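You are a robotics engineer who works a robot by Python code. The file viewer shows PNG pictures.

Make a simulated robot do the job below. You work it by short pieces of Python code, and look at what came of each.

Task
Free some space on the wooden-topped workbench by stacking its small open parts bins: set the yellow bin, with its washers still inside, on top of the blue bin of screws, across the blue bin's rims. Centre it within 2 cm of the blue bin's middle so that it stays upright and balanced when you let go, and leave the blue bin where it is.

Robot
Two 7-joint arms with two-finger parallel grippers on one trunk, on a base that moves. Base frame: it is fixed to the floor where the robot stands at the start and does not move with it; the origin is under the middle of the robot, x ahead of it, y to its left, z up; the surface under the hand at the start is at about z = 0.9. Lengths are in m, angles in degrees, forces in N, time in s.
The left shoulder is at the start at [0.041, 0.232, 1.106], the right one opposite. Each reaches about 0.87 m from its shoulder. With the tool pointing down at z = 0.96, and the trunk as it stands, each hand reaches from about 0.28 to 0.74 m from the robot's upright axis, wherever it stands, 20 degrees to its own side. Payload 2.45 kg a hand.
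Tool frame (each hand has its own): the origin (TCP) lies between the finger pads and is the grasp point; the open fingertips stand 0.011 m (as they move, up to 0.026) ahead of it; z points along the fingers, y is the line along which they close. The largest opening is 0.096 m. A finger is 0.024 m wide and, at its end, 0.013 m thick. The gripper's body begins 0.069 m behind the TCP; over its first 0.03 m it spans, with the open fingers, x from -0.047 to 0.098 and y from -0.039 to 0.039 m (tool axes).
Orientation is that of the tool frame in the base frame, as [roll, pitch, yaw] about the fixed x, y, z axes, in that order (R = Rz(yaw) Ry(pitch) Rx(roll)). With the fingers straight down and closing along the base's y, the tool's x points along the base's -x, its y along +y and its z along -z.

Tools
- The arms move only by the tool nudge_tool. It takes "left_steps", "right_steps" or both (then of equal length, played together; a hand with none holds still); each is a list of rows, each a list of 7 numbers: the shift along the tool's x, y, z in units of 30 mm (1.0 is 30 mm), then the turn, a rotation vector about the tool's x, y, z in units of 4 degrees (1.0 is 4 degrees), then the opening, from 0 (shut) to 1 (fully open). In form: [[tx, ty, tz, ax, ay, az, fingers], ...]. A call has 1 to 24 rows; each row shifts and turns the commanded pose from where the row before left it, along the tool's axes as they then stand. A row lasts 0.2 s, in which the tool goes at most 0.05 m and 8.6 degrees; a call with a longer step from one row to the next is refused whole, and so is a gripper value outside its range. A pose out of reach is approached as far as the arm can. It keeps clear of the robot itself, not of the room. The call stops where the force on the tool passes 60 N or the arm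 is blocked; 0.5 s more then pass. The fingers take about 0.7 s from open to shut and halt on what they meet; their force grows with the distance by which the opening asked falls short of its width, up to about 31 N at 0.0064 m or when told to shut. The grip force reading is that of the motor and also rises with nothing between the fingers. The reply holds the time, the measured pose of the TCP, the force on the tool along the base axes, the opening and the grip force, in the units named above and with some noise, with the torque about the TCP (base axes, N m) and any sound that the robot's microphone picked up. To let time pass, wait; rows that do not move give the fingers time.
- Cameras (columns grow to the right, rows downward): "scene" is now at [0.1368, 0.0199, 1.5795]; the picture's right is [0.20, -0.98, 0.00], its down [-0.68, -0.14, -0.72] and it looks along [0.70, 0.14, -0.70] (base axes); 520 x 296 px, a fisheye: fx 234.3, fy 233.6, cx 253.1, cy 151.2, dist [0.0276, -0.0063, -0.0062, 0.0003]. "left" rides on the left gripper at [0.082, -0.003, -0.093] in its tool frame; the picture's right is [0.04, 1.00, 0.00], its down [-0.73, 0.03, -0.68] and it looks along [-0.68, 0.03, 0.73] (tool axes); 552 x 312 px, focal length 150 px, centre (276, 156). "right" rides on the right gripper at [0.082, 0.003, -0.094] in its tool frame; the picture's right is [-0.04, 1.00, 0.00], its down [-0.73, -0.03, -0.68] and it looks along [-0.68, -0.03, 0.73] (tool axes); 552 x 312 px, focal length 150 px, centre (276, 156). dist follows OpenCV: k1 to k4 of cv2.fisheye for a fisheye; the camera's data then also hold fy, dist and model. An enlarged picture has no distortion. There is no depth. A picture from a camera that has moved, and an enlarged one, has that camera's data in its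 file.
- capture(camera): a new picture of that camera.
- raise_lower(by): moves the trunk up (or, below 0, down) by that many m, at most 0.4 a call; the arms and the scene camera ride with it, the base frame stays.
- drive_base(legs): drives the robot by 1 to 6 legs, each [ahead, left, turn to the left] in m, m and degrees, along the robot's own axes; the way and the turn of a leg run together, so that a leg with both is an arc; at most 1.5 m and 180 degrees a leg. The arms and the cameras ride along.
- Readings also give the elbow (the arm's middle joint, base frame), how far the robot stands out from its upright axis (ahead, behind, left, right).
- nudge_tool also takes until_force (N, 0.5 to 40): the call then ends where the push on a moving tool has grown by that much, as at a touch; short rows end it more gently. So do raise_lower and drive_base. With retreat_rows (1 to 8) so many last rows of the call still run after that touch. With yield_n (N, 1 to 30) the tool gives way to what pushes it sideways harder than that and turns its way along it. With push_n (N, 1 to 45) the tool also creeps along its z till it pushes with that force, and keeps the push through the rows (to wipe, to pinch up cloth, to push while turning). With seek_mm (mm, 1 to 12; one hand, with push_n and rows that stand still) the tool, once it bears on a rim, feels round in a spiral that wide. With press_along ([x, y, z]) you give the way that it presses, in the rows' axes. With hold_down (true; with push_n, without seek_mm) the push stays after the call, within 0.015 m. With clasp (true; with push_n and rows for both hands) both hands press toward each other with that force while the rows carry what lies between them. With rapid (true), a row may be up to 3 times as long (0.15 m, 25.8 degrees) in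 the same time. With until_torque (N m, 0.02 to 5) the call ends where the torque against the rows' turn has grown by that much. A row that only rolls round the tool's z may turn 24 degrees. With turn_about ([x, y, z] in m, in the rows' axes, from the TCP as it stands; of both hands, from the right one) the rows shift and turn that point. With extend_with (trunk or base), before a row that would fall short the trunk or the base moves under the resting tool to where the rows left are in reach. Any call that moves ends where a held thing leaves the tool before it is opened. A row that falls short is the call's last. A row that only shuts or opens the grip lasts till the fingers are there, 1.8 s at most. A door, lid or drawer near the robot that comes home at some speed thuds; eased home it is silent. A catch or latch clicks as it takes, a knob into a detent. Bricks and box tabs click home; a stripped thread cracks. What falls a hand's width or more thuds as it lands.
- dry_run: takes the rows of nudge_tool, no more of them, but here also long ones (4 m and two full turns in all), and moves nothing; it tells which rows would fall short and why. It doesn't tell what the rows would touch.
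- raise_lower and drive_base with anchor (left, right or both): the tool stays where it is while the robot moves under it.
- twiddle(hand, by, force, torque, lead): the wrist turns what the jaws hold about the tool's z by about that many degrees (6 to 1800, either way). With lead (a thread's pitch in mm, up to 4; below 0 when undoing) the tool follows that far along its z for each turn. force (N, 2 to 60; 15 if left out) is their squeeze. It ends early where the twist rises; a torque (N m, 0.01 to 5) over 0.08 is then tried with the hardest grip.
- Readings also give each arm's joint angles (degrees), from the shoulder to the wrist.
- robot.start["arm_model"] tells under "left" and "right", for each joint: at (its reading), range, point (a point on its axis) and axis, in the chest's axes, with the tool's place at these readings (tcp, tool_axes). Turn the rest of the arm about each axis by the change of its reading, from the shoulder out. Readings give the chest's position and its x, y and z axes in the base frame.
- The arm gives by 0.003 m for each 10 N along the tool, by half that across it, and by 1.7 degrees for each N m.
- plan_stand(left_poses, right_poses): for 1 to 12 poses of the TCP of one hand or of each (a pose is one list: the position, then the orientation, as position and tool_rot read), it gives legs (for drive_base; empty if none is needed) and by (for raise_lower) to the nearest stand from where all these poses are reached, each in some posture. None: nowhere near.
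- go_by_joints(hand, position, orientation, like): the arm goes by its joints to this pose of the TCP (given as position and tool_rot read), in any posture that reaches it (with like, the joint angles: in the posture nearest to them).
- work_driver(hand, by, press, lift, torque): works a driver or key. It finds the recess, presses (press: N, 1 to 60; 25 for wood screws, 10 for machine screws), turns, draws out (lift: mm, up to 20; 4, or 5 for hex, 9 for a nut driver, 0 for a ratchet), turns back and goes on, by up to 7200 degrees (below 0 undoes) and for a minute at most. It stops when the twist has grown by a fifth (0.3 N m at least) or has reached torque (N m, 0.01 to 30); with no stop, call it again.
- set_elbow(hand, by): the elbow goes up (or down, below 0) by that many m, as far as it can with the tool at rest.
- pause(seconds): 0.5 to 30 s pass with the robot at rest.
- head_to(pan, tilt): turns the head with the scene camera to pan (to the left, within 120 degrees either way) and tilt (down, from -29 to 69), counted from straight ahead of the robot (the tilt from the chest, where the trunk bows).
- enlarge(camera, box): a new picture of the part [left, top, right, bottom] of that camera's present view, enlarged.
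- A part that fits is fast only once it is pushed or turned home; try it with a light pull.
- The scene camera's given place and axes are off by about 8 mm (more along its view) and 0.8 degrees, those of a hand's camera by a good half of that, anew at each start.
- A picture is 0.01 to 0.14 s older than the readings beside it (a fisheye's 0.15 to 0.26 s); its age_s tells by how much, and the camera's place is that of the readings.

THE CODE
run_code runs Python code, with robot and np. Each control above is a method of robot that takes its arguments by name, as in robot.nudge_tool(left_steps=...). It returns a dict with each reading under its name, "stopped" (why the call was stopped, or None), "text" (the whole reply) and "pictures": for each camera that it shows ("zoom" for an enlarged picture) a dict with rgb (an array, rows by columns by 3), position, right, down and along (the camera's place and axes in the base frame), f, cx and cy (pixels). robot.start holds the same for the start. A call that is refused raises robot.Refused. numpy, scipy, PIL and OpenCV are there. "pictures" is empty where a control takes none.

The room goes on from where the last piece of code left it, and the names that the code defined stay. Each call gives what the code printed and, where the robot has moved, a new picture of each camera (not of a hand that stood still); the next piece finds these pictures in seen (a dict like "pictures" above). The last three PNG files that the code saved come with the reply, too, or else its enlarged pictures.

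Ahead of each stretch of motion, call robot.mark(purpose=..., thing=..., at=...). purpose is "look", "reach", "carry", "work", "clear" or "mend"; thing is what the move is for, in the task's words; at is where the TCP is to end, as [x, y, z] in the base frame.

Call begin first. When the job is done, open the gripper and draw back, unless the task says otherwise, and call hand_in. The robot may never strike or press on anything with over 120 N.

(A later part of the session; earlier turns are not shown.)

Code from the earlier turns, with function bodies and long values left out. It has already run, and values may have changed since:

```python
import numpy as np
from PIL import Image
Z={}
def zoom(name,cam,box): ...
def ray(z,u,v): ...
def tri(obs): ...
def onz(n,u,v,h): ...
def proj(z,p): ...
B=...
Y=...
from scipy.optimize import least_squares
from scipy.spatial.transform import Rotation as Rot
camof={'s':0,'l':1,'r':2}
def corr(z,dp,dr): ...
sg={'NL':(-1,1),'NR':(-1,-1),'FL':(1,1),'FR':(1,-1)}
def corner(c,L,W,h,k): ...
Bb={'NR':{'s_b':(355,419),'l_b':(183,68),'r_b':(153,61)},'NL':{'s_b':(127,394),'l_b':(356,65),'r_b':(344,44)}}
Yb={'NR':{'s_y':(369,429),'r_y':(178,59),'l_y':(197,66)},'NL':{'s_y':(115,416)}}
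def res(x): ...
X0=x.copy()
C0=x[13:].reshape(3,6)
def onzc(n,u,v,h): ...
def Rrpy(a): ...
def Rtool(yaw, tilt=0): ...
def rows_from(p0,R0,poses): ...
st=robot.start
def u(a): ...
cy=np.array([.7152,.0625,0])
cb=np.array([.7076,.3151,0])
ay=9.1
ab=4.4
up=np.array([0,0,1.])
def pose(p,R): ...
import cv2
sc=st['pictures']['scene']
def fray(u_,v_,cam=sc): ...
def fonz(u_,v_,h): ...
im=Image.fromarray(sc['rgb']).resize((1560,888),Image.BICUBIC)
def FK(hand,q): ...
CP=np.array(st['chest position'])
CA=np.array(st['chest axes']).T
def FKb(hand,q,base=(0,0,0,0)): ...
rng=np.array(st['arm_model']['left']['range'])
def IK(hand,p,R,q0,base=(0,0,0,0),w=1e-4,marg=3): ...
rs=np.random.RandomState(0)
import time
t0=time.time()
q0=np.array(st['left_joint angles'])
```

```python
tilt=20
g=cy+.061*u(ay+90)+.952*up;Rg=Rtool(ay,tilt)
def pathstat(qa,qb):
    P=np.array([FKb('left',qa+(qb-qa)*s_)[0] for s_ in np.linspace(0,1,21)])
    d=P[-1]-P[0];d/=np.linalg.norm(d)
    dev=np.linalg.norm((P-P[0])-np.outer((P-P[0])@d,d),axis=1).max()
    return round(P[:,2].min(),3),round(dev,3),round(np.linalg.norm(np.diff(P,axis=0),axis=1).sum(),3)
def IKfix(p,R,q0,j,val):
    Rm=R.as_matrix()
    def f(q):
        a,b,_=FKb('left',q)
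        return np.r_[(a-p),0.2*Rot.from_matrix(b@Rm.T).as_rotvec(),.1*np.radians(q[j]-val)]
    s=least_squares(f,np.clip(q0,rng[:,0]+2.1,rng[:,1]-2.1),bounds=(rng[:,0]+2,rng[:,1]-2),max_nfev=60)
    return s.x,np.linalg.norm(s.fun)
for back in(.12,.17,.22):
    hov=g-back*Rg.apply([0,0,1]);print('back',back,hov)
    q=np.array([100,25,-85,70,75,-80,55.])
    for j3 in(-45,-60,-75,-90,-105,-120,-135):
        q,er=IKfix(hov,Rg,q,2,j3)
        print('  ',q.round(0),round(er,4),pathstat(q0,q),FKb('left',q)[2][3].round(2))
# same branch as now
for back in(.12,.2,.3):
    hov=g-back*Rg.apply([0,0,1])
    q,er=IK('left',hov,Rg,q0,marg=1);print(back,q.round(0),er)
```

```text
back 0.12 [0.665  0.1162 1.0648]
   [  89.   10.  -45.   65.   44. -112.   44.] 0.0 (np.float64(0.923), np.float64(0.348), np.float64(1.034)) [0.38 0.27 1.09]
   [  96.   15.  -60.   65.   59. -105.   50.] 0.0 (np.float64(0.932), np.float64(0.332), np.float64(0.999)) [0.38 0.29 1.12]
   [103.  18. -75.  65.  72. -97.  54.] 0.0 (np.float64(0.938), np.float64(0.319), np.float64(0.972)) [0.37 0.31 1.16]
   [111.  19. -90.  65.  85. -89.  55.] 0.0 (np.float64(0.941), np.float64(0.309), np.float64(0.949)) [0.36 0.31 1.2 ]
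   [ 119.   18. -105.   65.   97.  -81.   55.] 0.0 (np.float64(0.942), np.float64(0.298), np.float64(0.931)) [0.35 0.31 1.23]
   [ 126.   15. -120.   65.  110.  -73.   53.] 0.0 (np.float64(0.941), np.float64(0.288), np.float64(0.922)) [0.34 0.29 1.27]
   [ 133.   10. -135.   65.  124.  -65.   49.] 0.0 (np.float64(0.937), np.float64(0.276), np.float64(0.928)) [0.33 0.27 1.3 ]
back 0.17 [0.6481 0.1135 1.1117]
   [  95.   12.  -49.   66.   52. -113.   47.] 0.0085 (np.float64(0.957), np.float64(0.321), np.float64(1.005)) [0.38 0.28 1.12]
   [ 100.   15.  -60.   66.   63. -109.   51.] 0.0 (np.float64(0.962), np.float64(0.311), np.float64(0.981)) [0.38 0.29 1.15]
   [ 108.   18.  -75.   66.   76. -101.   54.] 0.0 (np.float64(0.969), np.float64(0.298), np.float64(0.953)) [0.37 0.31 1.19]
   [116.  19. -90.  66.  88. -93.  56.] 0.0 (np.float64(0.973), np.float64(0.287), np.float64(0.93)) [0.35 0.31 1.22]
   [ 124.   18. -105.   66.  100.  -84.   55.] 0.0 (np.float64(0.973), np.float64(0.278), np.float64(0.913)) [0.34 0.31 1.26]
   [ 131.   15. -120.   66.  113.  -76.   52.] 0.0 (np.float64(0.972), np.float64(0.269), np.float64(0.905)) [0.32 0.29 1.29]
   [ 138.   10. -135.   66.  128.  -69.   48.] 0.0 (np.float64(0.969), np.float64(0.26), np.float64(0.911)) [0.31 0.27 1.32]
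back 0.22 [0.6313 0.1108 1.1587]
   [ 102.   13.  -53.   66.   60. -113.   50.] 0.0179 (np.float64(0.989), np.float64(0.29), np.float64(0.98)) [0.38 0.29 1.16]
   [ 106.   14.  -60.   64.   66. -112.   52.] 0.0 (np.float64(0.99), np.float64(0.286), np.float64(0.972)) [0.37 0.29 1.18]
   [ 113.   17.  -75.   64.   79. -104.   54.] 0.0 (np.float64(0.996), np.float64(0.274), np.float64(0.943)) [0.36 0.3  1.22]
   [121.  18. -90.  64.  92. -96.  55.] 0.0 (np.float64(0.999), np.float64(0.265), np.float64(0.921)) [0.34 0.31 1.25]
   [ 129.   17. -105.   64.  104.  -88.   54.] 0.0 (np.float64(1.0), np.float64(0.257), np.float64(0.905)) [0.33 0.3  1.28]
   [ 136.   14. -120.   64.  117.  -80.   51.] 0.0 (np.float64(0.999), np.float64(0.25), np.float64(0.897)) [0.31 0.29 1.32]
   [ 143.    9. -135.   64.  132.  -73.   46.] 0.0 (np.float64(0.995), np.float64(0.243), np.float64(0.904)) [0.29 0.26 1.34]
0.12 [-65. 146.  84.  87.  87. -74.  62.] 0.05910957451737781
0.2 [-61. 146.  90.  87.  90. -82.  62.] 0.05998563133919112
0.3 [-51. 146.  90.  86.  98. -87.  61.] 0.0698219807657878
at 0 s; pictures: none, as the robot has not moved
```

```python
hov=g-.14*Rg.apply([0,0,1])
qh,er=IKfix(hov,Rg,np.array([120,18,-103,65,97,-83,55.]),2,-100);print(hov,qh,er)
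robot.mark(purpose='reach',thing='yellow bin',at=[float(v) for v in g])
try:
    r=robot.go_by_joints(hand='left',position=[float(v) for v in hov],orientation=[float(v) for v in Rg.as_euler('xyz',degrees=True)],like=[float(v) for v in qh])
    print(r['text']);last=r
except robot.Refused as ex:
    print('refused',ex)
```

```text
[0.6583 0.1152 1.0836] [ 118.3168   18.3319 -100.       65.5734   94.1519  -85.1339   55.3983] 2.805453393619479e-09
clock: 5.1
left_position: [0.6583, 0.1152, 1.0824]
left_tool_rot: [179.8, 20.0, -170.8]
left_ft_force: [-0.6, 0.3, -0.4]
left_ft_torque: [0.02, -0.01, 0.01]
left_finger_gap: 0.0961
left_finger_force: 0.0
left_joint angles: [117.7, 19.2, -96.1, 66.9, 91.5, -88.0, 56.4]
left_elbow: [0.3546, 0.3168, 1.2202]
right_position: [0.4437, -0.0884, 1.1643]
right_tool_rot: [-179.9, -0.1, -180.0]
right_ft_force: [0.1, 0.9, 0.5]
right_ft_torque: [0.0, 0.0, 0.0]
right_finger_gap: 0.0961
right_finger_force: 0.1
right_joint angles: [118.5, 25.6, -73.1, 92.1, -66.9, 114.5, -105.3]
right_elbow: [0.3393, -0.3536, 1.2326]
trunk travel left (down, up): [-0.275, 0.292]
robot x, y, heading: [0.0009, 0.0013, 0.2]
stands out: [0.683, 0.276, 0.389, 0.428]
chest position: [0.0278, -0.0008, 1.1014]
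chest axes: [[0.994, 0.0, -0.1091], [0.0, 1.0, 0.0001], [0.1091, -0.0001, 0.994]]
head pan, tilt: [11.6, 44.0]
at 5 s; pictures: scene, left
```

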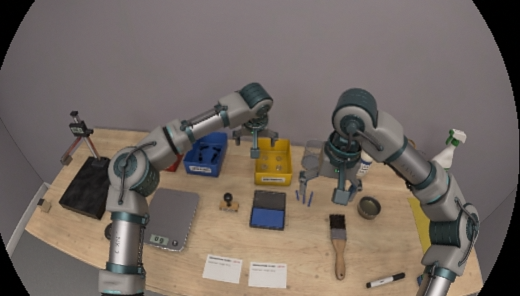

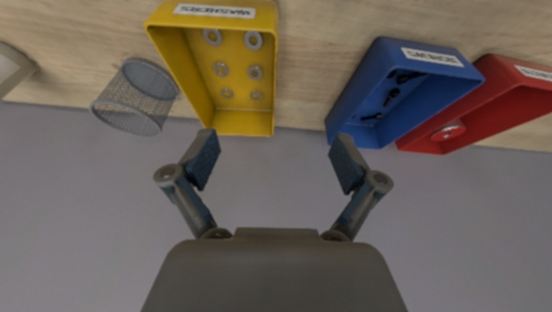

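```python
zoom('l2_y','left',[125,0,305,145])
zoom('l2_b','left',[315,25,505,160])
for n,c,L,W,h in(('l2_y',X0[3:6],X0[8],X0[9],X0[11]),('l2_b',X0[0:3],X0[6],X0[7],X0[10])):
    print(n,{k:proj(Z[n],corner(c,L,W,h,k)).round(0) for k in sg})
for n in('l2_y','l2_b'):
    Image.fromarray(Z[n]['rgb']).resize((1104,624),Image.BICUBIC).save(n+'.png')
```

```text
l2_y {'position': array([0.5514, 0.0954, 1.1429]), 'right': array([-0.1981,  0.9801, -0.0128]), 'down': array([0.4452, 0.1017, 0.8896]), 'along': array([ 0.8733,  0.1706, -0.4565]), 'f': 322.3, 'cx': 407.3, 'cy': 335.7, 'age_s': 0.039} (312, 552, 3)
l2_b {'position': array([0.5514, 0.0954, 1.1429]), 'right': array([-0.1981,  0.9801, -0.0128]), 'down': array([0.4452, 0.1017, 0.8896]), 'along': array([ 0.8733,  0.1706, -0.4565]), 'f': 346.2, 'cx': -33.7, 'cy': 302.8, 'age_s': 0.039} (312, 552, 3)
l2_y {'NL': array([415.,  65.]), 'NR': array([122.,  49.]), 'FL': array([404., 290.]), 'FR': array([264., 286.])}
l2_b {'NL': array([455., 122.]), 'NR': array([241.,  91.]), 'FL': array([212., 284.]), 'FR': array([ 89., 274.])}
at 5 s; pictures: l2_y.png, l2_b.png
```

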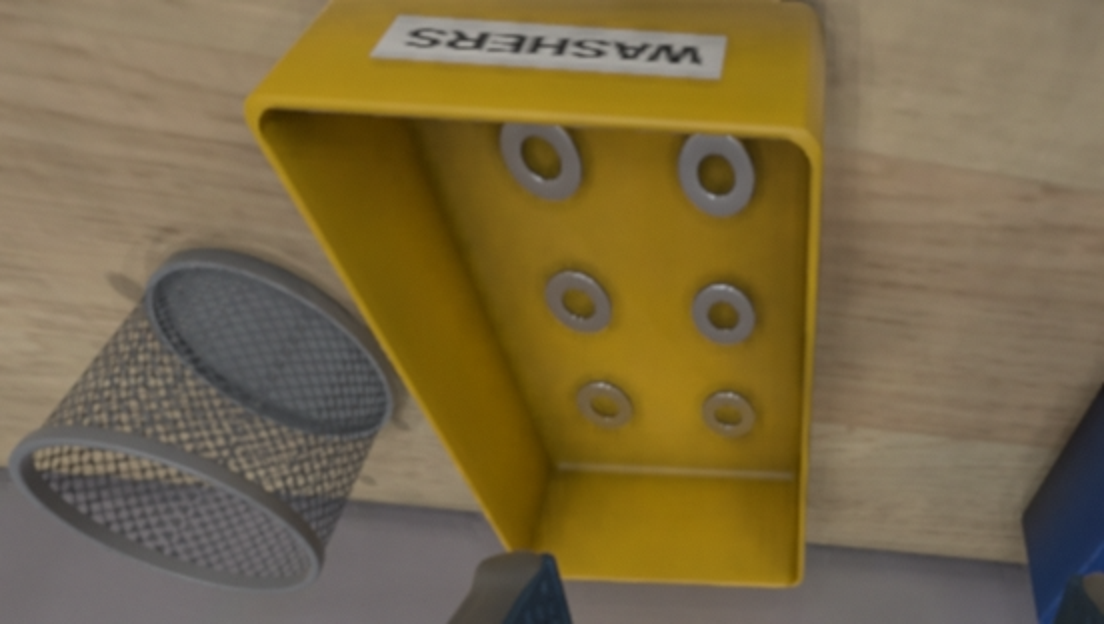

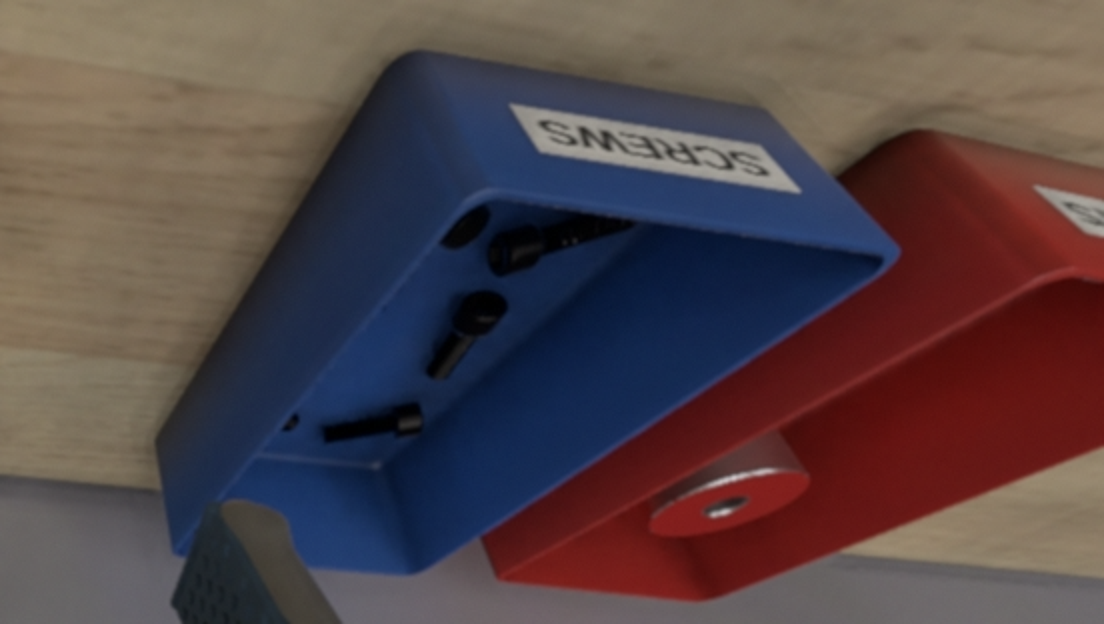

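```python
Y['NL']['l2_y']=(408,68);Y['NR']['l2_y']=(125.5,53);Y['FL']['l2_y']=(400,292)
B['NL']['l2_b']=(448,126);B['NR']['l2_b']=(240,96);B['FL']['l2_b']=(208,286);B['FR']['l2_b']=(88,276)
Bb['NR']['l2_b']=(204,26);Bb['NL']['l2_b']=(382,53);Bb['FR']={'l2_b':(78,220)}
def corr2(z,c):
    A=np.array([z['right'],z['down'],z['along']]).T
    return corr(z,A@c[:3],A@c[3:])
def res2(x):
    cb_,cy_=x[0:3],x[3:6];Lb,Wb,Ly,Wy,hb,hy,h0=x[6:13];C=x[13:].reshape(3,6)
    r=[]
    for D,c,L,W,h,w in((B,cb_,Lb,Wb,hb,1),(Y,cy_,Ly,Wy,hy,1),(Bb,cb_,Lb,Wb,h0,.4),(Yb,cy_,Ly,Wy,h0,.4)):
        for k,o in D.items():
            for n,uv in o.items():
                i=camof[n[0]];z=corr2(Z[n],C[i])
                r+=list(w*(proj(z,corner(c,L,W,h,k))-uv)/(2.5 if i==0 else 1.5))
    for i,(sp,sr) in enumerate(((.006,.012),(.003,.006),(.003,.006))):
        r+=list(C[i,:3]/sp)+list(C[i,3:]/sr)
    return np.array(r)
s=least_squares(res2,np.r_[X0[:13],np.zeros(18)]);X1=s.x;C1=X1[13:].reshape(3,6)
print(X1[:13],np.degrees(X1[[2,5]]),s.cost);print(C1)
print(np.sqrt(np.diag(np.linalg.inv(s.jac.T@s.jac)))[:13])
def onz2(n,u_,v_,h):
    o,d=ray(corr2(Z[n],C1[camof[n[0]]]),u_,v_);return o+d*(h-o[2])/d[2]
print('left wall rim',[onz2('l2_y',a/2,b/2,X1[11]) for a,b in((815,170),(810,300),(805,440),(801,570))])
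print('washers',[onz2('l2_y',a/2,b/2,X1[12]+.005) for a,b in((541,160),(716,174),(578,301),(724,312),(604,404),(728,413))])
print('wall base',[onz2('l2_y',a/2,b/2,X1[12]) for a,b in((400,507),(850,548),(1000,561))])
```

```text
[0.7124 0.3189 0.0782 0.722  0.0633 0.1659 0.1736 0.1251 0.1729 0.1253
 0.9685 0.9696 0.9014] [4.4784 9.5066] 20.79876334103363
[[ 0.0009  0.007  -0.0052 -0.0101 -0.0037 -0.0138]
 [ 0.0018  0.0016  0.0025  0.0034  0.0033 -0.0069]
 [-0.0003  0.0013 -0.0032  0.0018 -0.0033 -0.0012]]
[0.0021 0.0024 0.0038 0.0028 0.0022 0.0042 0.001  0.0007 0.0015 0.001
 0.0027 0.0029 0.0031]
left wall rim [array([0.633 , 0.1112, 0.9696]), array([0.6639, 0.1163, 0.9696]), array([0.7132, 0.1244, 0.9696]), array([0.7873, 0.1371, 0.9696])]
washers [array([0.6775, 0.0305, 0.9064]), array([0.6696, 0.0852, 0.9064]), array([0.7234, 0.0367, 0.9064]), array([0.7158, 0.0915, 0.9064]), array([0.7707, 0.0426, 0.9064]), array([0.7635, 0.0972, 0.9064])]
wall base [array([ 0.8723, -0.0756,  0.9014]), array([0.8509, 0.1769, 0.9014]), array([0.8425, 0.2688, 0.9014])]
at 5 s; pictures: none, as the robot has not moved
```

```python
cy=np.r_[X1[3:5],0];ay=np.degrees(X1[5]);cb=np.r_[X1[0:2],0];ab=np.degrees(X1[2])
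g=cy+.0617*u(ay+90)-.002*u(ay)+.950*up;Rg=Rtool(ay,20)
def cur(r): return np.array(r['left_position']),Rrpy(r['left_tool_rot'])
def slerp(Ra,Rb,s_): return Ra*Rot.from_rotvec((Ra.inv()*Rb).as_rotvec()*s_)
ease=lambda t:t*t*(3-2*t)
pc,Rc=hov,Rtool(9.1,20)   # commanded pose
n=9
P=[(pc+(g-pc)*ease(i/n),slerp(Rc,Rg,min(1,i/4)),max(.38,1-.62*i/4)) for i in range(1,n+1)]
P+=[(g,Rg,0)]
rows=rows_from(*cur(last),P)
d=robot.dry_run(left_steps=rows);print(g,d['text'])
if 'short' not in d['text']:
    robot.mark(purpose='reach',thing='yellow bin',at=[float(v) for v in g])
    last=robot.nudge_tool(left_steps=rows);print(last['text'])
```

```text
[0.7098 0.1238 0.95  ] every row is in reach
clock: 8.0
left_position: [0.7104, 0.1241, 0.9515]
left_tool_rot: [-179.8, 20.0, -170.5]
left_ft_force: [1.0, 1.5, 1.7]
left_ft_torque: [-0.02, 0.04, 0.01]
left_finger_gap: 0.0035
left_finger_force: 27.8
left_joint angles: [106.6, 16.1, -100.4, 58.2, 86.5, -76.1, 52.6]
left_elbow: [0.3773, 0.302, 1.1472]
right_position: [0.4436, -0.0884, 1.1644]
right_tool_rot: [-179.9, -0.1, -180.0]
right_ft_force: [0.1, 0.1, 0.5]
right_ft_torque: [-0.01, -0.05, 0.01]
right_finger_gap: 0.0961
right_finger_force: 0.0
right_joint angles: [119.4, 25.3, -72.7, 91.5, -66.5, 115.1, -105.2]
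right_elbow: [0.3332, -0.3529, 1.2295]
left joints allow a turn about the tool's z of: [220.0, -120.0]
trunk travel left (down, up): [-0.27, 0.297]
robot x, y, heading: [0.0009, 0.0013, 0.2]
stands out: [0.733, 0.276, 0.374, 0.427]
chest position: [0.0294, 0.0007, 1.0956]
chest axes: [[0.9933, 0.0, -0.1154], [0.0, 1.0, 0.0], [0.1154, 0.0, 0.9933]]
head pan, tilt: [11.6, 44.0]
at 8 s; pictures: scene, left
```

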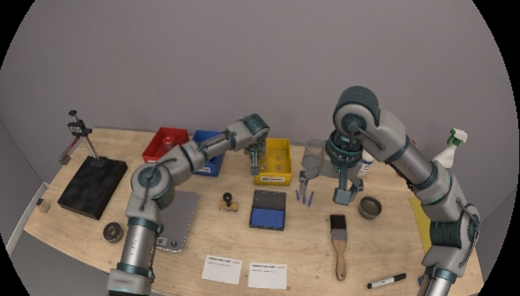

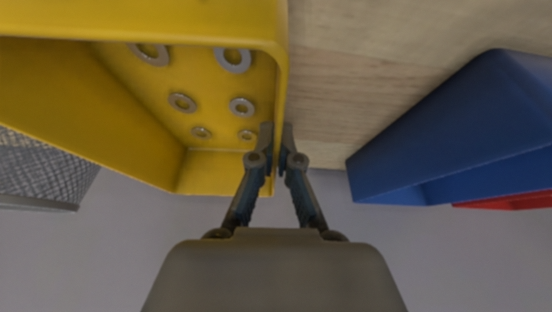

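```python
Z['l3']=seen['left'];grasp_read=last
zoom('l3_y','left',[130,20,330,210])
e=cb-.0617*u(ab)-.002*u(ab+90)+(.950+X1[10]-X1[12])*up
robot.mark(purpose='carry',thing='yellow bin',at=[float(v) for v in e])
n=7;lift=g+.10*up-.008*u(ay)
P=[(g+.10*up*ease(i/n)-.008*u(ay)*(i/n)**2,Rg,0) for i in range(1,n+1)]
last=robot.nudge_tool(left_steps=rows_from(g,Rg,P));print(last['text'])
zoom('l4_y','left',[130,20,330,210]);
```

```text
l3_y {'position': array([0.602 , 0.103 , 1.0124]), 'right': array([-0.2002,  0.9796, -0.0166]), 'down': array([0.4458, 0.106 , 0.8889]), 'along': array([ 0.8725,  0.1706, -0.4579]), 'f': 246.0, 'cx': 351.5, 'cy': 223.3, 'age_s': 0.017} (312, 552, 3)
clock: 10.5
left_position: [0.702, 0.123, 1.0523]
left_tool_rot: [-179.8, 19.9, -170.5]
left_ft_force: [0.3, 0.0, -2.6]
left_ft_torque: [0.13, 0.04, 0.03]
left_finger_gap: 0.0035
left_finger_force: 28.3
left_joint angles: [112.6, 14.7, -96.7, 54.7, 89.6, -84.1, 49.2]
left_elbow: [0.3648, 0.2886, 1.2018]
right_position: [0.4438, -0.0886, 1.1643]
right_tool_rot: [-179.9, -0.1, -180.0]
right_ft_force: [-0.1, -0.3, -0.2]
right_ft_torque: [-0.02, -0.02, 0.0]
right_finger_gap: 0.0961
right_finger_force: 0.1
right_joint angles: [117.9, 25.8, -73.5, 92.7, -67.1, 113.9, -105.3]
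right_elbow: [0.3359, -0.3568, 1.2375]
left joints allow a turn about the tool's z of: [220.0, -120.0]
trunk travel left (down, up): [-0.272, 0.295]
robot x, y, heading: [0.0009, 0.0013, 0.2]
stands out: [0.724, 0.276, 0.364, 0.43]
chest position: [0.0275, 0.0003, 1.1062]
chest axes: [[0.9945, 0.0, -0.1044], [0.0, 1.0, 0.0002], [0.1044, -0.0002, 0.9945]]
head pan, tilt: [11.6, 44.0]
l4_y {'position': array([0.5933, 0.1019, 1.1119]), 'right': array([-0.2003,  0.9795, -0.0183]), 'down': array([0.4468, 0.108 , 0.8881]), 'along': array([ 0.8719,  0.1698, -0.4593]), 'f': 246.0, 'cx': 351.5, 'cy': 223.3, 'age_s': 0.019} (312, 552, 3)
at 11 s; pictures: scene, left, l3_y.png, l4_y.png
```

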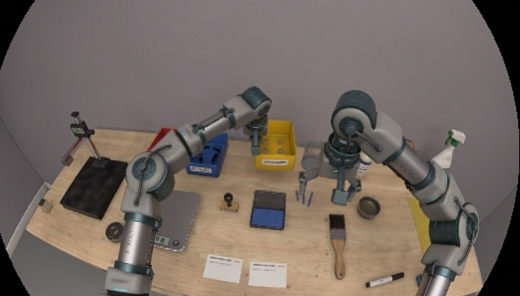

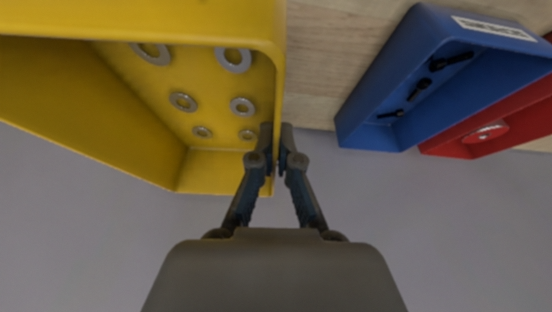

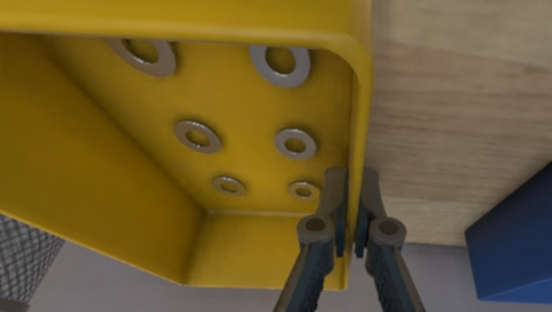

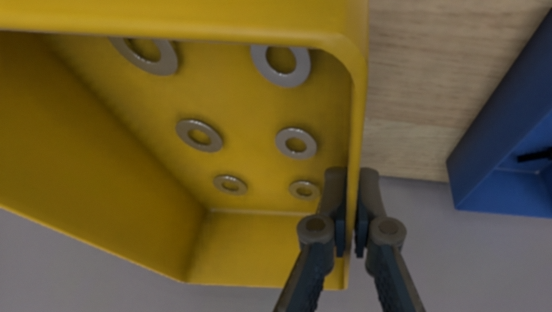

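```python
Z['l4']=seen['left'];lift_read=last
zoom('l4_b','left',[320,0,552,165])
Image.fromarray(Z['l4_b']['rgb']).resize((1104,624),Image.BICUBIC).save('l4_b.png')
print({k:proj(corr2(Z['l3_y'],C1[1]),corner(X1[3:6],X1[8],X1[9],X1[11],k)).round(0) for k in sg})
print({k:(2*proj(corr2(Z['l4_b'],C1[1]),corner(X1[0:3],X1[6],X1[7],X1[10],k))).round(0) for k in sg})
def carry_path(n=16,dz_end=.018):
    P=[];c0=lift-.0617*u(ay+90)+.002*u(ay);c1=cb+(e[2]+dz_end)*up
    for i in range(1,n+1):
        s_=ease(i/n);yaw=ay+(ab+90-ay)*s_
        c=c0+(c1-c0)*s_-.022*np.sin(np.pi*s_)*np.array([1,0,0])
        c[2]=c0[2]+(c1[2]-c0[2])*s_**4
        P.append((c+.0617*u(yaw+90)-.002*u(yaw),Rtool(yaw,20),0))
    return P
P=carry_path()
rows=rows_from(lift,Rg,P)
print(np.abs(np.array(rows)).max(0))
Re=Rtool(ab+90,20)
print(robot.dry_run(left_steps=rows_from(lift,Rg,P+[(e,Re,0),(e,Re,.4),(e+.05*up,Re,.4),(e+.1*up-.05*u(ab),Re,.4)]))['text'])
print(e,P[-1][0])
```

```text
l4_b {'position': array([0.5933, 0.1019, 1.1119]), 'right': array([-0.2003,  0.9795, -0.0183]), 'down': array([0.4468, 0.108 , 0.8881]), 'along': array([ 0.8719,  0.1698, -0.4593]), 'f': 283.3, 'cx': 30.1, 'cy': 295.0, 'age_s': 0.019} (312, 552, 3)
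{'NL': array([363.,  51.]), 'NR': array([-485.,    3.]), 'FL': array([345., 289.]), 'FR': array([182., 284.])}
{'NL': array([1162.,  234.]), 'NR': array([704., 149.]), 'FL': array([533., 579.]), 'FR': array([299., 558.])}
[0.409  0.6709 0.2218 0.6776 0.     1.8617 0.    ]
every row is in reach
[0.6511 0.3121 1.0171] [0.6511 0.3121 1.0351]
at 11 s; pictures: scene, l4_b.png
```

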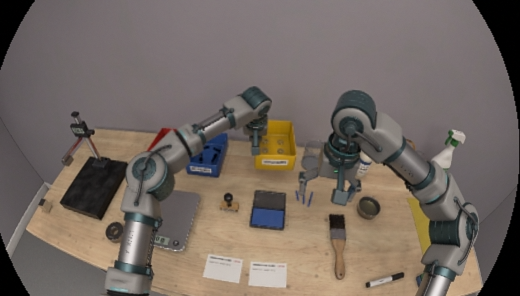

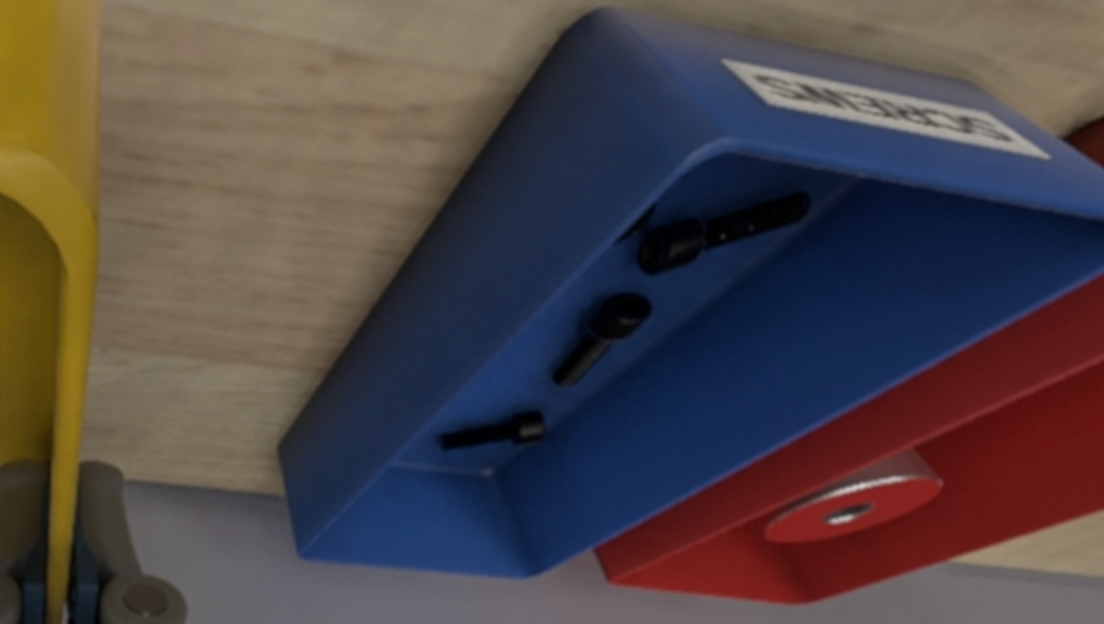

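```python
robot.mark(purpose='carry',thing='yellow bin',at=[float(v) for v in e])
last=robot.nudge_tool(left_steps=rows);print(last['text'])
above=P[-1][0]
zoom('s5','scene',[165,105,255,195])
zoom('l5','left',[100,0,452,200]);
```

```text
clock: 14.2
left_position: [0.6508, 0.3112, 1.034]
left_tool_rot: [179.9, 19.7, -85.8]
left_ft_force: [0.7, 0.3, -3.1]
left_ft_torque: [-0.03, 0.1, -0.01]
left_finger_gap: 0.0035
left_finger_force: 28.4
left_joint angles: [114.1, 24.3, -105.1, 50.5, 89.6, -104.1, 116.1]
left_elbow: [0.3511, 0.3456, 1.1965]
right_position: [0.4437, -0.088, 1.165]
right_tool_rot: [-179.9, -0.1, -180.0]
right_ft_force: [0.1, -0.1, 0.1]
right_ft_torque: [-0.02, -0.04, 0.0]
right_finger_gap: 0.0961
right_finger_force: 0.2
right_joint angles: [118.3, 25.7, -73.4, 92.4, -66.9, 114.1, -105.3]
right_elbow: [0.3322, -0.3546, 1.2359]
left joints allow a turn about the tool's z of: [280.0, -50.0]
trunk travel left (down, up): [-0.272, 0.295]
robot x, y, heading: [0.0009, 0.0013, 0.2]
stands out: [0.707, 0.276, 0.421, 0.428]
chest position: [0.0287, 0.0005, 1.103]
chest axes: [[0.9942, 0.0, -0.1073], [0.0, 1.0, -0.0007], [0.1073, 0.0007, 0.9942]]
head pan, tilt: [11.6, 44.0]
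s5 {'position': array([0.1413, 0.0191, 1.576 ]), 'right': array([ 0.2006, -0.9797, -0.0004]), 'down': array([-0.6852, -0.14  , -0.7148]), 'along': array([ 0.7002,  0.1437, -0.6993]), 'f': 1274.1, 'cx': 508.4, 'cy': 266.8, 'age_s': 0.217} (520, 520, 3)
l5 {'position': array([0.6622, 0.203 , 1.0956]), 'right': array([-0.9937, -0.1115, -0.0114]), 'down': array([-0.0614,  0.4572,  0.8872]), 'along': array([-0.0937,  0.8824, -0.4612]), 'f': 233.7, 'cx': 276.0, 'cy': 243.4, 'age_s': 0.037} (312, 552, 3)
at 14 s; pictures: scene, left, s5.png, l5.png
```

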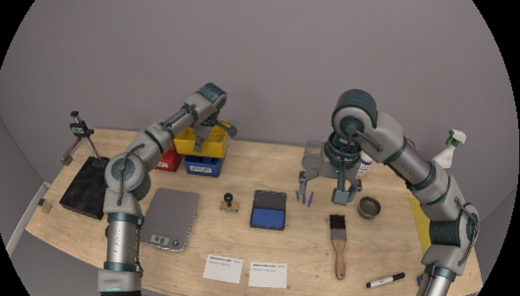

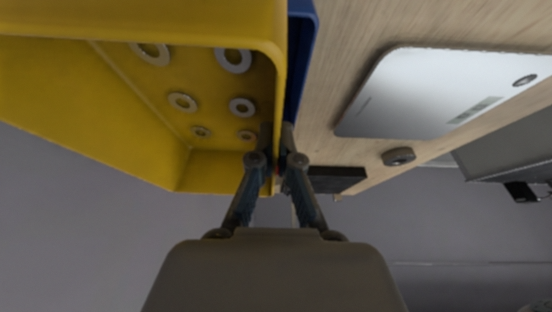

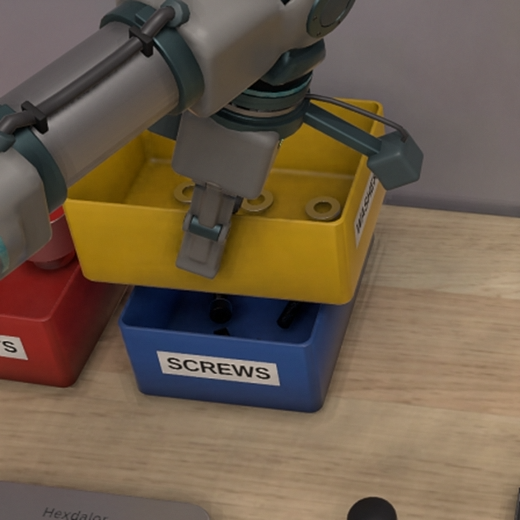

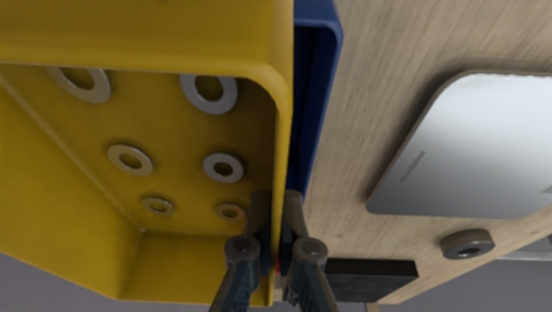

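```python
hb=X1[10];H=X1[11]-X1[12]
zb=X1[12]+(1.034-.9515)
print('blue NL scene',onz2('s5',121,320,hb),'model',corner(X1[:3],X1[6],X1[7],hb,'NL'))
print('blue bottom',onz2('s5',141,393,X1[12]),onz2('s5',319,411,X1[12]))
print('blue NR hand',onz2('l5',337,28,hb),'model',corner(X1[:3],X1[6],X1[7],hb,'NR'))
print('blue near rim hand',onz2('l5',334,70,hb),onz2('l5',308,180,hb))
a,b=onz2('s5',66,202,zb+H),onz2('s5',342,227,zb+H);print('yellow near rim',a,b,(a+b)/2,(a+b)/2+.061*u(ab))
a,b=onz2('s5',84,279,zb),onz2('s5',347,304,zb);print('yellow near bottom',a,b,(a+b)/2+.061*u(ab))
print('yellow far right',onz2('s5',381,102,zb+H))
a,b=onz2('l5',277,76,zb+H),onz2('l5',120,299,zb+H);print('yellow diag hand',a,b,(a+b)/2)
print(cb)
```

```text
blue NL scene [0.6249 0.3748 0.9685] model [0.621  0.3745 0.9685]
blue bottom [0.6198 0.3729 0.9014] [0.6312 0.2503 0.9014]
blue NR hand [0.6311 0.248  0.9685] model [0.6308 0.2497 0.9685]
blue near rim hand [0.627  0.2635 0.9685] [0.6215 0.3391 0.9685]
yellow near rim [0.6407 0.3993 1.0521] [0.6563 0.2286 1.0521] [0.6485 0.3139 1.0521] [0.7093 0.3187 1.0521]
yellow near bottom [0.6408 0.4043 0.9839] [0.6567 0.2315 0.9839] [0.7096 0.3227 0.9839]
yellow far right [0.7784 0.2401 1.0521]
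yellow diag hand [0.658  0.2277 1.0521] [0.759  0.3981 1.0521] [0.7085 0.3129 1.0521]
[0.7124 0.3189 0.    ]
at 14 s; pictures: none, as the robot has not moved
```

```python
tgt=e+np.array([.002,.001,0])
robot.mark(purpose='carry',thing='yellow bin',at=[float(v) for v in tgt])
dzs=[.005,.010,.013,.0155,.0175,.0195,.0215,.0235]
P=[(above+np.array([.002,.001,0])*min(1,(i+1)/2)-dz*up,Re,0) for i,dz in enumerate(dzs)]
last=robot.nudge_tool(left_steps=rows_from(above,Re,P),until_force=4);print(last['text'])
zoom('s6','scene',[165,105,255,195])
zoom('l6','left',[100,0,452,200]);
```

```text
clock: 15.8
left_position: [0.6537, 0.3139, 1.0213]
left_tool_rot: [-179.8, 19.9, -85.6]
left_ft_force: [0.1, 0.6, -0.2]
left_ft_torque: [0.11, -0.03, 0.03]
left_finger_gap: 0.0035
left_finger_force: 28.5
left_joint angles: [112.9, 24.8, -104.8, 51.2, 88.7, -102.9, 116.7]
left_elbow: [0.354, 0.3496, 1.191]
right_position: [0.4436, -0.0881, 1.1649]
right_tool_rot: [-179.9, -0.1, 179.9]
right_ft_force: [0.3, 0.7, 0.0]
right_ft_torque: [0.03, -0.03, 0.03]
right_finger_gap: 0.0961
right_finger_force: 0.0
right_joint angles: [118.3, 25.7, -73.4, 92.3, -66.9, 114.1, -105.3]
right_elbow: [0.3322, -0.3546, 1.2359]
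left joints allow a turn about the tool's z of: [280.0, -50.0]
trunk travel left (down, up): [-0.272, 0.295]
robot x, y, heading: [0.0008, 0.0013, 0.2]
stands out: [0.708, 0.276, 0.424, 0.428]
chest position: [0.0283, 0.0005, 1.103]
chest axes: [[0.9943, -0.0001, -0.107], [0.0, 1.0, -0.0007], [0.107, 0.0007, 0.9943]]
head pan, tilt: [11.6, 44.0]
stopped in row 6 (left hand): the force on the tool changed by as much as was asked; the commanded pose now lies on the row's line, as far along as the tool got
s6 {'position': array([0.1407, 0.0191, 1.576 ]), 'right': array([ 0.2006, -0.9797, -0.0004]), 'down': array([-0.6849, -0.14  , -0.7151]), 'along': array([ 0.7005,  0.1437, -0.6991]), 'f': 1274.1, 'cx': 508.4, 'cy': 266.8, 'age_s': 0.234} (520, 520, 3)
l6 {'position': array([0.6643, 0.2045, 1.081 ]), 'right': array([-0.9935, -0.1125, -0.0171]), 'down': array([-0.0667,  0.4547,  0.8881]), 'along': array([-0.0921,  0.8835, -0.4592]), 'f': 233.7, 'cx': 276.0, 'cy': 243.4, 'age_s': 0.021} (312, 552, 3)
at 16 s; pictures: scene, left, s6.png, l6.png
```

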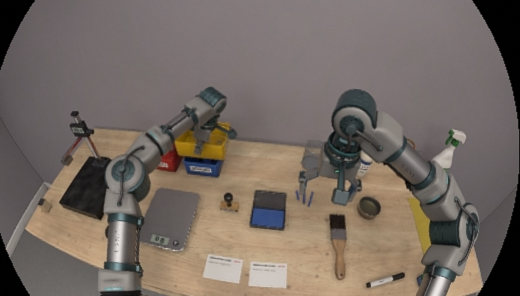

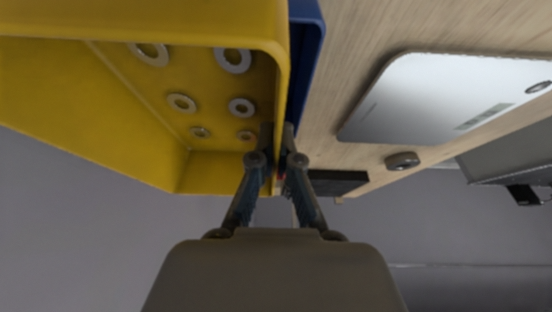

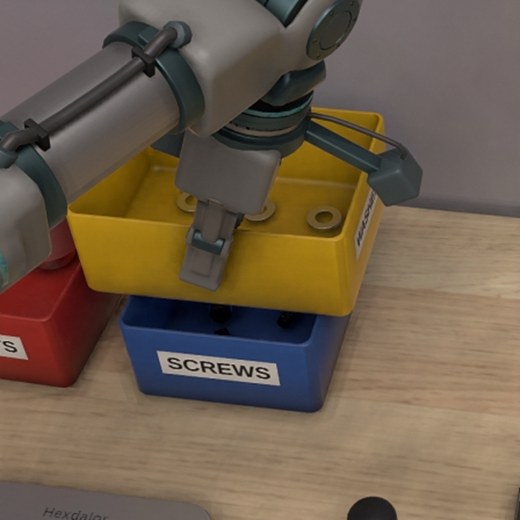

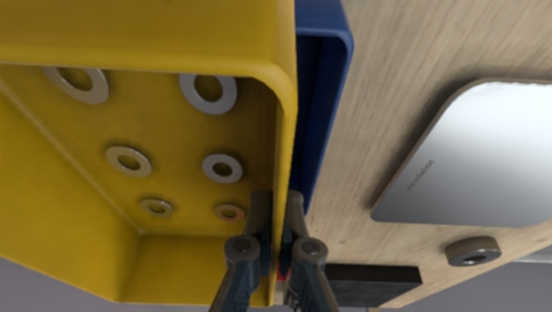

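```python
pc,Rc=cur(last)
seat=pc-.0012*up
fin=np.array([.50,.39,1.16])
P=[(seat,Rc,0),(seat,Rc,0),(seat,Rc,.2),(seat,Rc,.36)]
for dz in(.005,.018,.038,.06): P.append((seat+dz*up,Rc,.36))
a=seat+.06*up;b=seat+.135*up;n=10
for i in range(1,n+1):
    t=i/n;s_=1-(1-t)**1.5
    p=(1-s_)**2*a+2*s_*(1-s_)*b+s_**2*fin
    P.append((p,slerp(Rc,Rtool(50,15),ease(t)),min(1,.36+.64*max(0,i-2)/5)))
rows=rows_from(pc,Rc,P);print(np.abs(np.array(rows)).max(0));print(np.array([p for p,_,_ in P]))
d=robot.dry_run(left_steps=rows);print(d['text'])
if 'short' not in d['text']:
    robot.mark(purpose='clear',thing='yellow bin',at=[float(v) for v in fin])
    last=robot.nudge_tool(left_steps=rows);print(last['text'])
    zoom('s7','scene',[165,105,255,195])
```

```text
[0.3604 0.8025 0.6895 0.4857 0.1749 1.5672 1.    ]
[[0.6537 0.3139 1.0201]
 [0.6537 0.3139 1.0201]
 [0.6537 0.3139 1.0201]
 [0.6537 0.3139 1.0201]
 [0.6537 0.3139 1.0251]
 [0.6537 0.3139 1.0381]
 [0.6537 0.3139 1.0581]
 [0.6537 0.3139 1.0801]
 [0.6504 0.3155 1.1005]
 [0.6413 0.3201 1.1171]
 [0.6273 0.327  1.1302]
 [0.6097 0.3357 1.1403]
 [0.5895 0.3457 1.1478]
 [0.5679 0.3564 1.153 ]
 [0.5464 0.367  1.1565]
 [0.5263 0.377  1.1586]
 [0.5096 0.3853 1.1596]
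 [0.5    0.39   1.16  ]]
every row is in reach
clock: 20.3
left_position: [0.5008, 0.3904, 1.1611]
left_tool_rot: [179.8, 14.9, -130.2]
left_ft_force: [0.9, -0.1, 0.3]
left_ft_torque: [-0.01, 0.0, -0.01]
left_finger_gap: 0.0955
left_finger_force: 0.1
left_joint angles: [136.7, 55.9, -103.0, 90.9, 97.6, -109.1, 81.2]
left_elbow: [0.2117, 0.4969, 1.2435]
right_position: [0.4435, -0.0878, 1.165]
right_tool_rot: [-179.9, -0.1, 179.9]
right_ft_force: [-0.2, -0.2, -0.8]
right_ft_torque: [0.0, 0.01, -0.03]
right_finger_gap: 0.0961
right_finger_force: 0.1
right_joint angles: [118.1, 25.8, -73.5, 92.3, -67.0, 114.1, -105.5]
right_elbow: [0.3347, -0.3558, 1.2327]
left joints allow a turn about the tool's z of: [250.0, -90.0]
trunk travel left (down, up): [-0.272, 0.295]
robot x, y, heading: [0.0009, 0.0013, 0.2]
stands out: [0.555, 0.276, 0.575, 0.428]
chest position: [0.0276, 0.0018, 1.1049]
chest axes: [[0.9944, -0.0002, -0.1053], [0.0, 1.0, -0.0015], [0.1053, 0.0015, 0.9944]]
head pan, tilt: [11.6, 44.0]
s7 {'position': array([0.1389, 0.0204, 1.577 ]), 'right': array([ 0.2006, -0.9797,  0.0006]), 'down': array([-0.6843, -0.1406, -0.7155]), 'along': array([ 0.7011,  0.1431, -0.6986]), 'f': 1274.1, 'cx': 508.4, 'cy': 266.8, 'age_s': 0.236} (520, 520, 3)
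at 20 s; pictures: scene, left, s7.png
```

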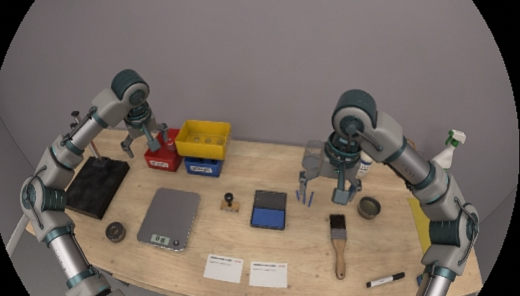

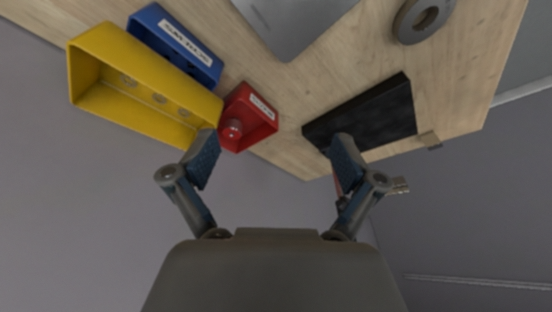

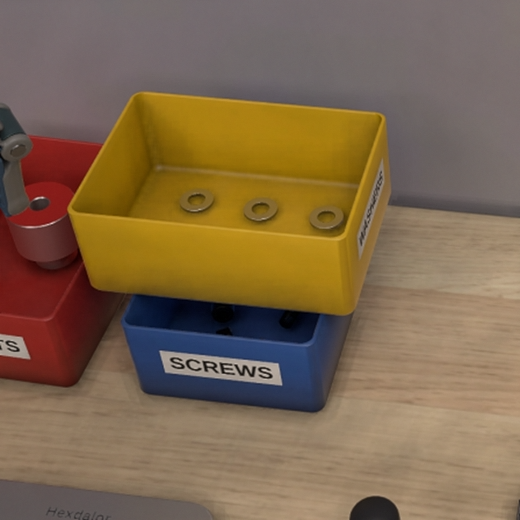

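```python
zt=hb+H
cs=[onz2('s7',*uv,zt) for uv in((69,210),(344,236),(136,93),(384,115))]
c=np.mean(cs,0);print(np.array(cs),'\nyellow middle',c,'offset from blue',(c-cb)[:2])
print('blue NL rim now',onz2('s7',123,320,hb),'at start',onz2('s_b',101,305,hb))
print('blue NR foot now',onz2('s7',320,411,X1[12]),'at start',onz2('s_b',355,419,X1[12]))
zoom('l7','left',[50,0,290,165])
zoom('s8','scene',[165,105,255,195])
print({k:proj(corr2(Z['l7'],C1[1]),corner(np.r_[c[:2],np.radians(ab+90)],X1[8],X1[9],zt,k)).round(0) for k in sg})
print({k:proj(corr2(Z['l7'],C1[1]),corner(X1[:3],X1[6],X1[7],hb,k)).round(0) for k in sg})
```

```text
[[0.6487 0.4071 1.0367]
 [0.664  0.2327 1.0367]
 [0.7697 0.4161 1.0367]
 [0.7843 0.2422 1.0367]] 
yellow middle [0.7167 0.3245 1.0367] offset from blue [0.0043 0.0057]
blue NL rim now [0.6247 0.3751 0.9685] at start [0.6222 0.3742 0.9685]
blue NR foot now [0.6309 0.2508 0.9014] at start [0.6306 0.251  0.9014]
l7 {'position': array([0.4343, 0.309 , 1.2302]), 'right': array([-0.7898,  0.6133, -0.0055]), 'down': array([0.3259, 0.4272, 0.8434]), 'along': array([ 0.5196,  0.6643, -0.5373]), 'f': 283.3, 'cx': 476.4, 'cy': 295.0, 'age_s': 0.023} (312, 552, 3)
s8 {'position': array([0.1389, 0.0204, 1.577 ]), 'right': array([ 0.2006, -0.9797,  0.0006]), 'down': array([-0.6843, -0.1406, -0.7155]), 'along': array([ 0.7011,  0.1431, -0.6986]), 'f': 1274.1, 'cx': 508.4, 'cy': 266.8, 'age_s': 0.236} (520, 520, 3)
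{'NL': array([97., 86.]), 'NR': array([ 99., 201.]), 'FL': array([363., 240.]), 'FR': array([310., 287.])}
{'NL': array([367., 159.]), 'NR': array([207.,  35.]), 'FL': array([298., 241.]), 'FR': array([173., 179.])}
at 20 s; pictures: l7.png, s8.png
```

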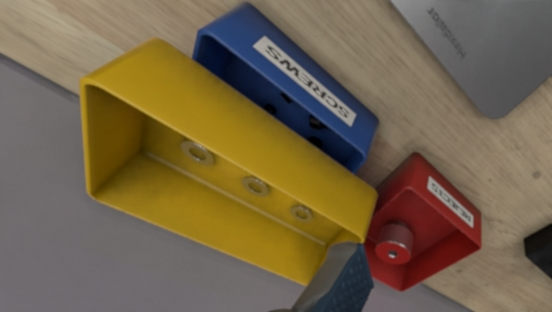

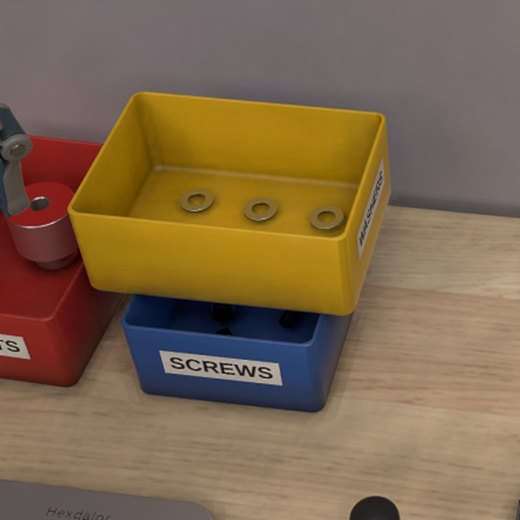

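Request:
hand_in()

```text
Handed in.
```

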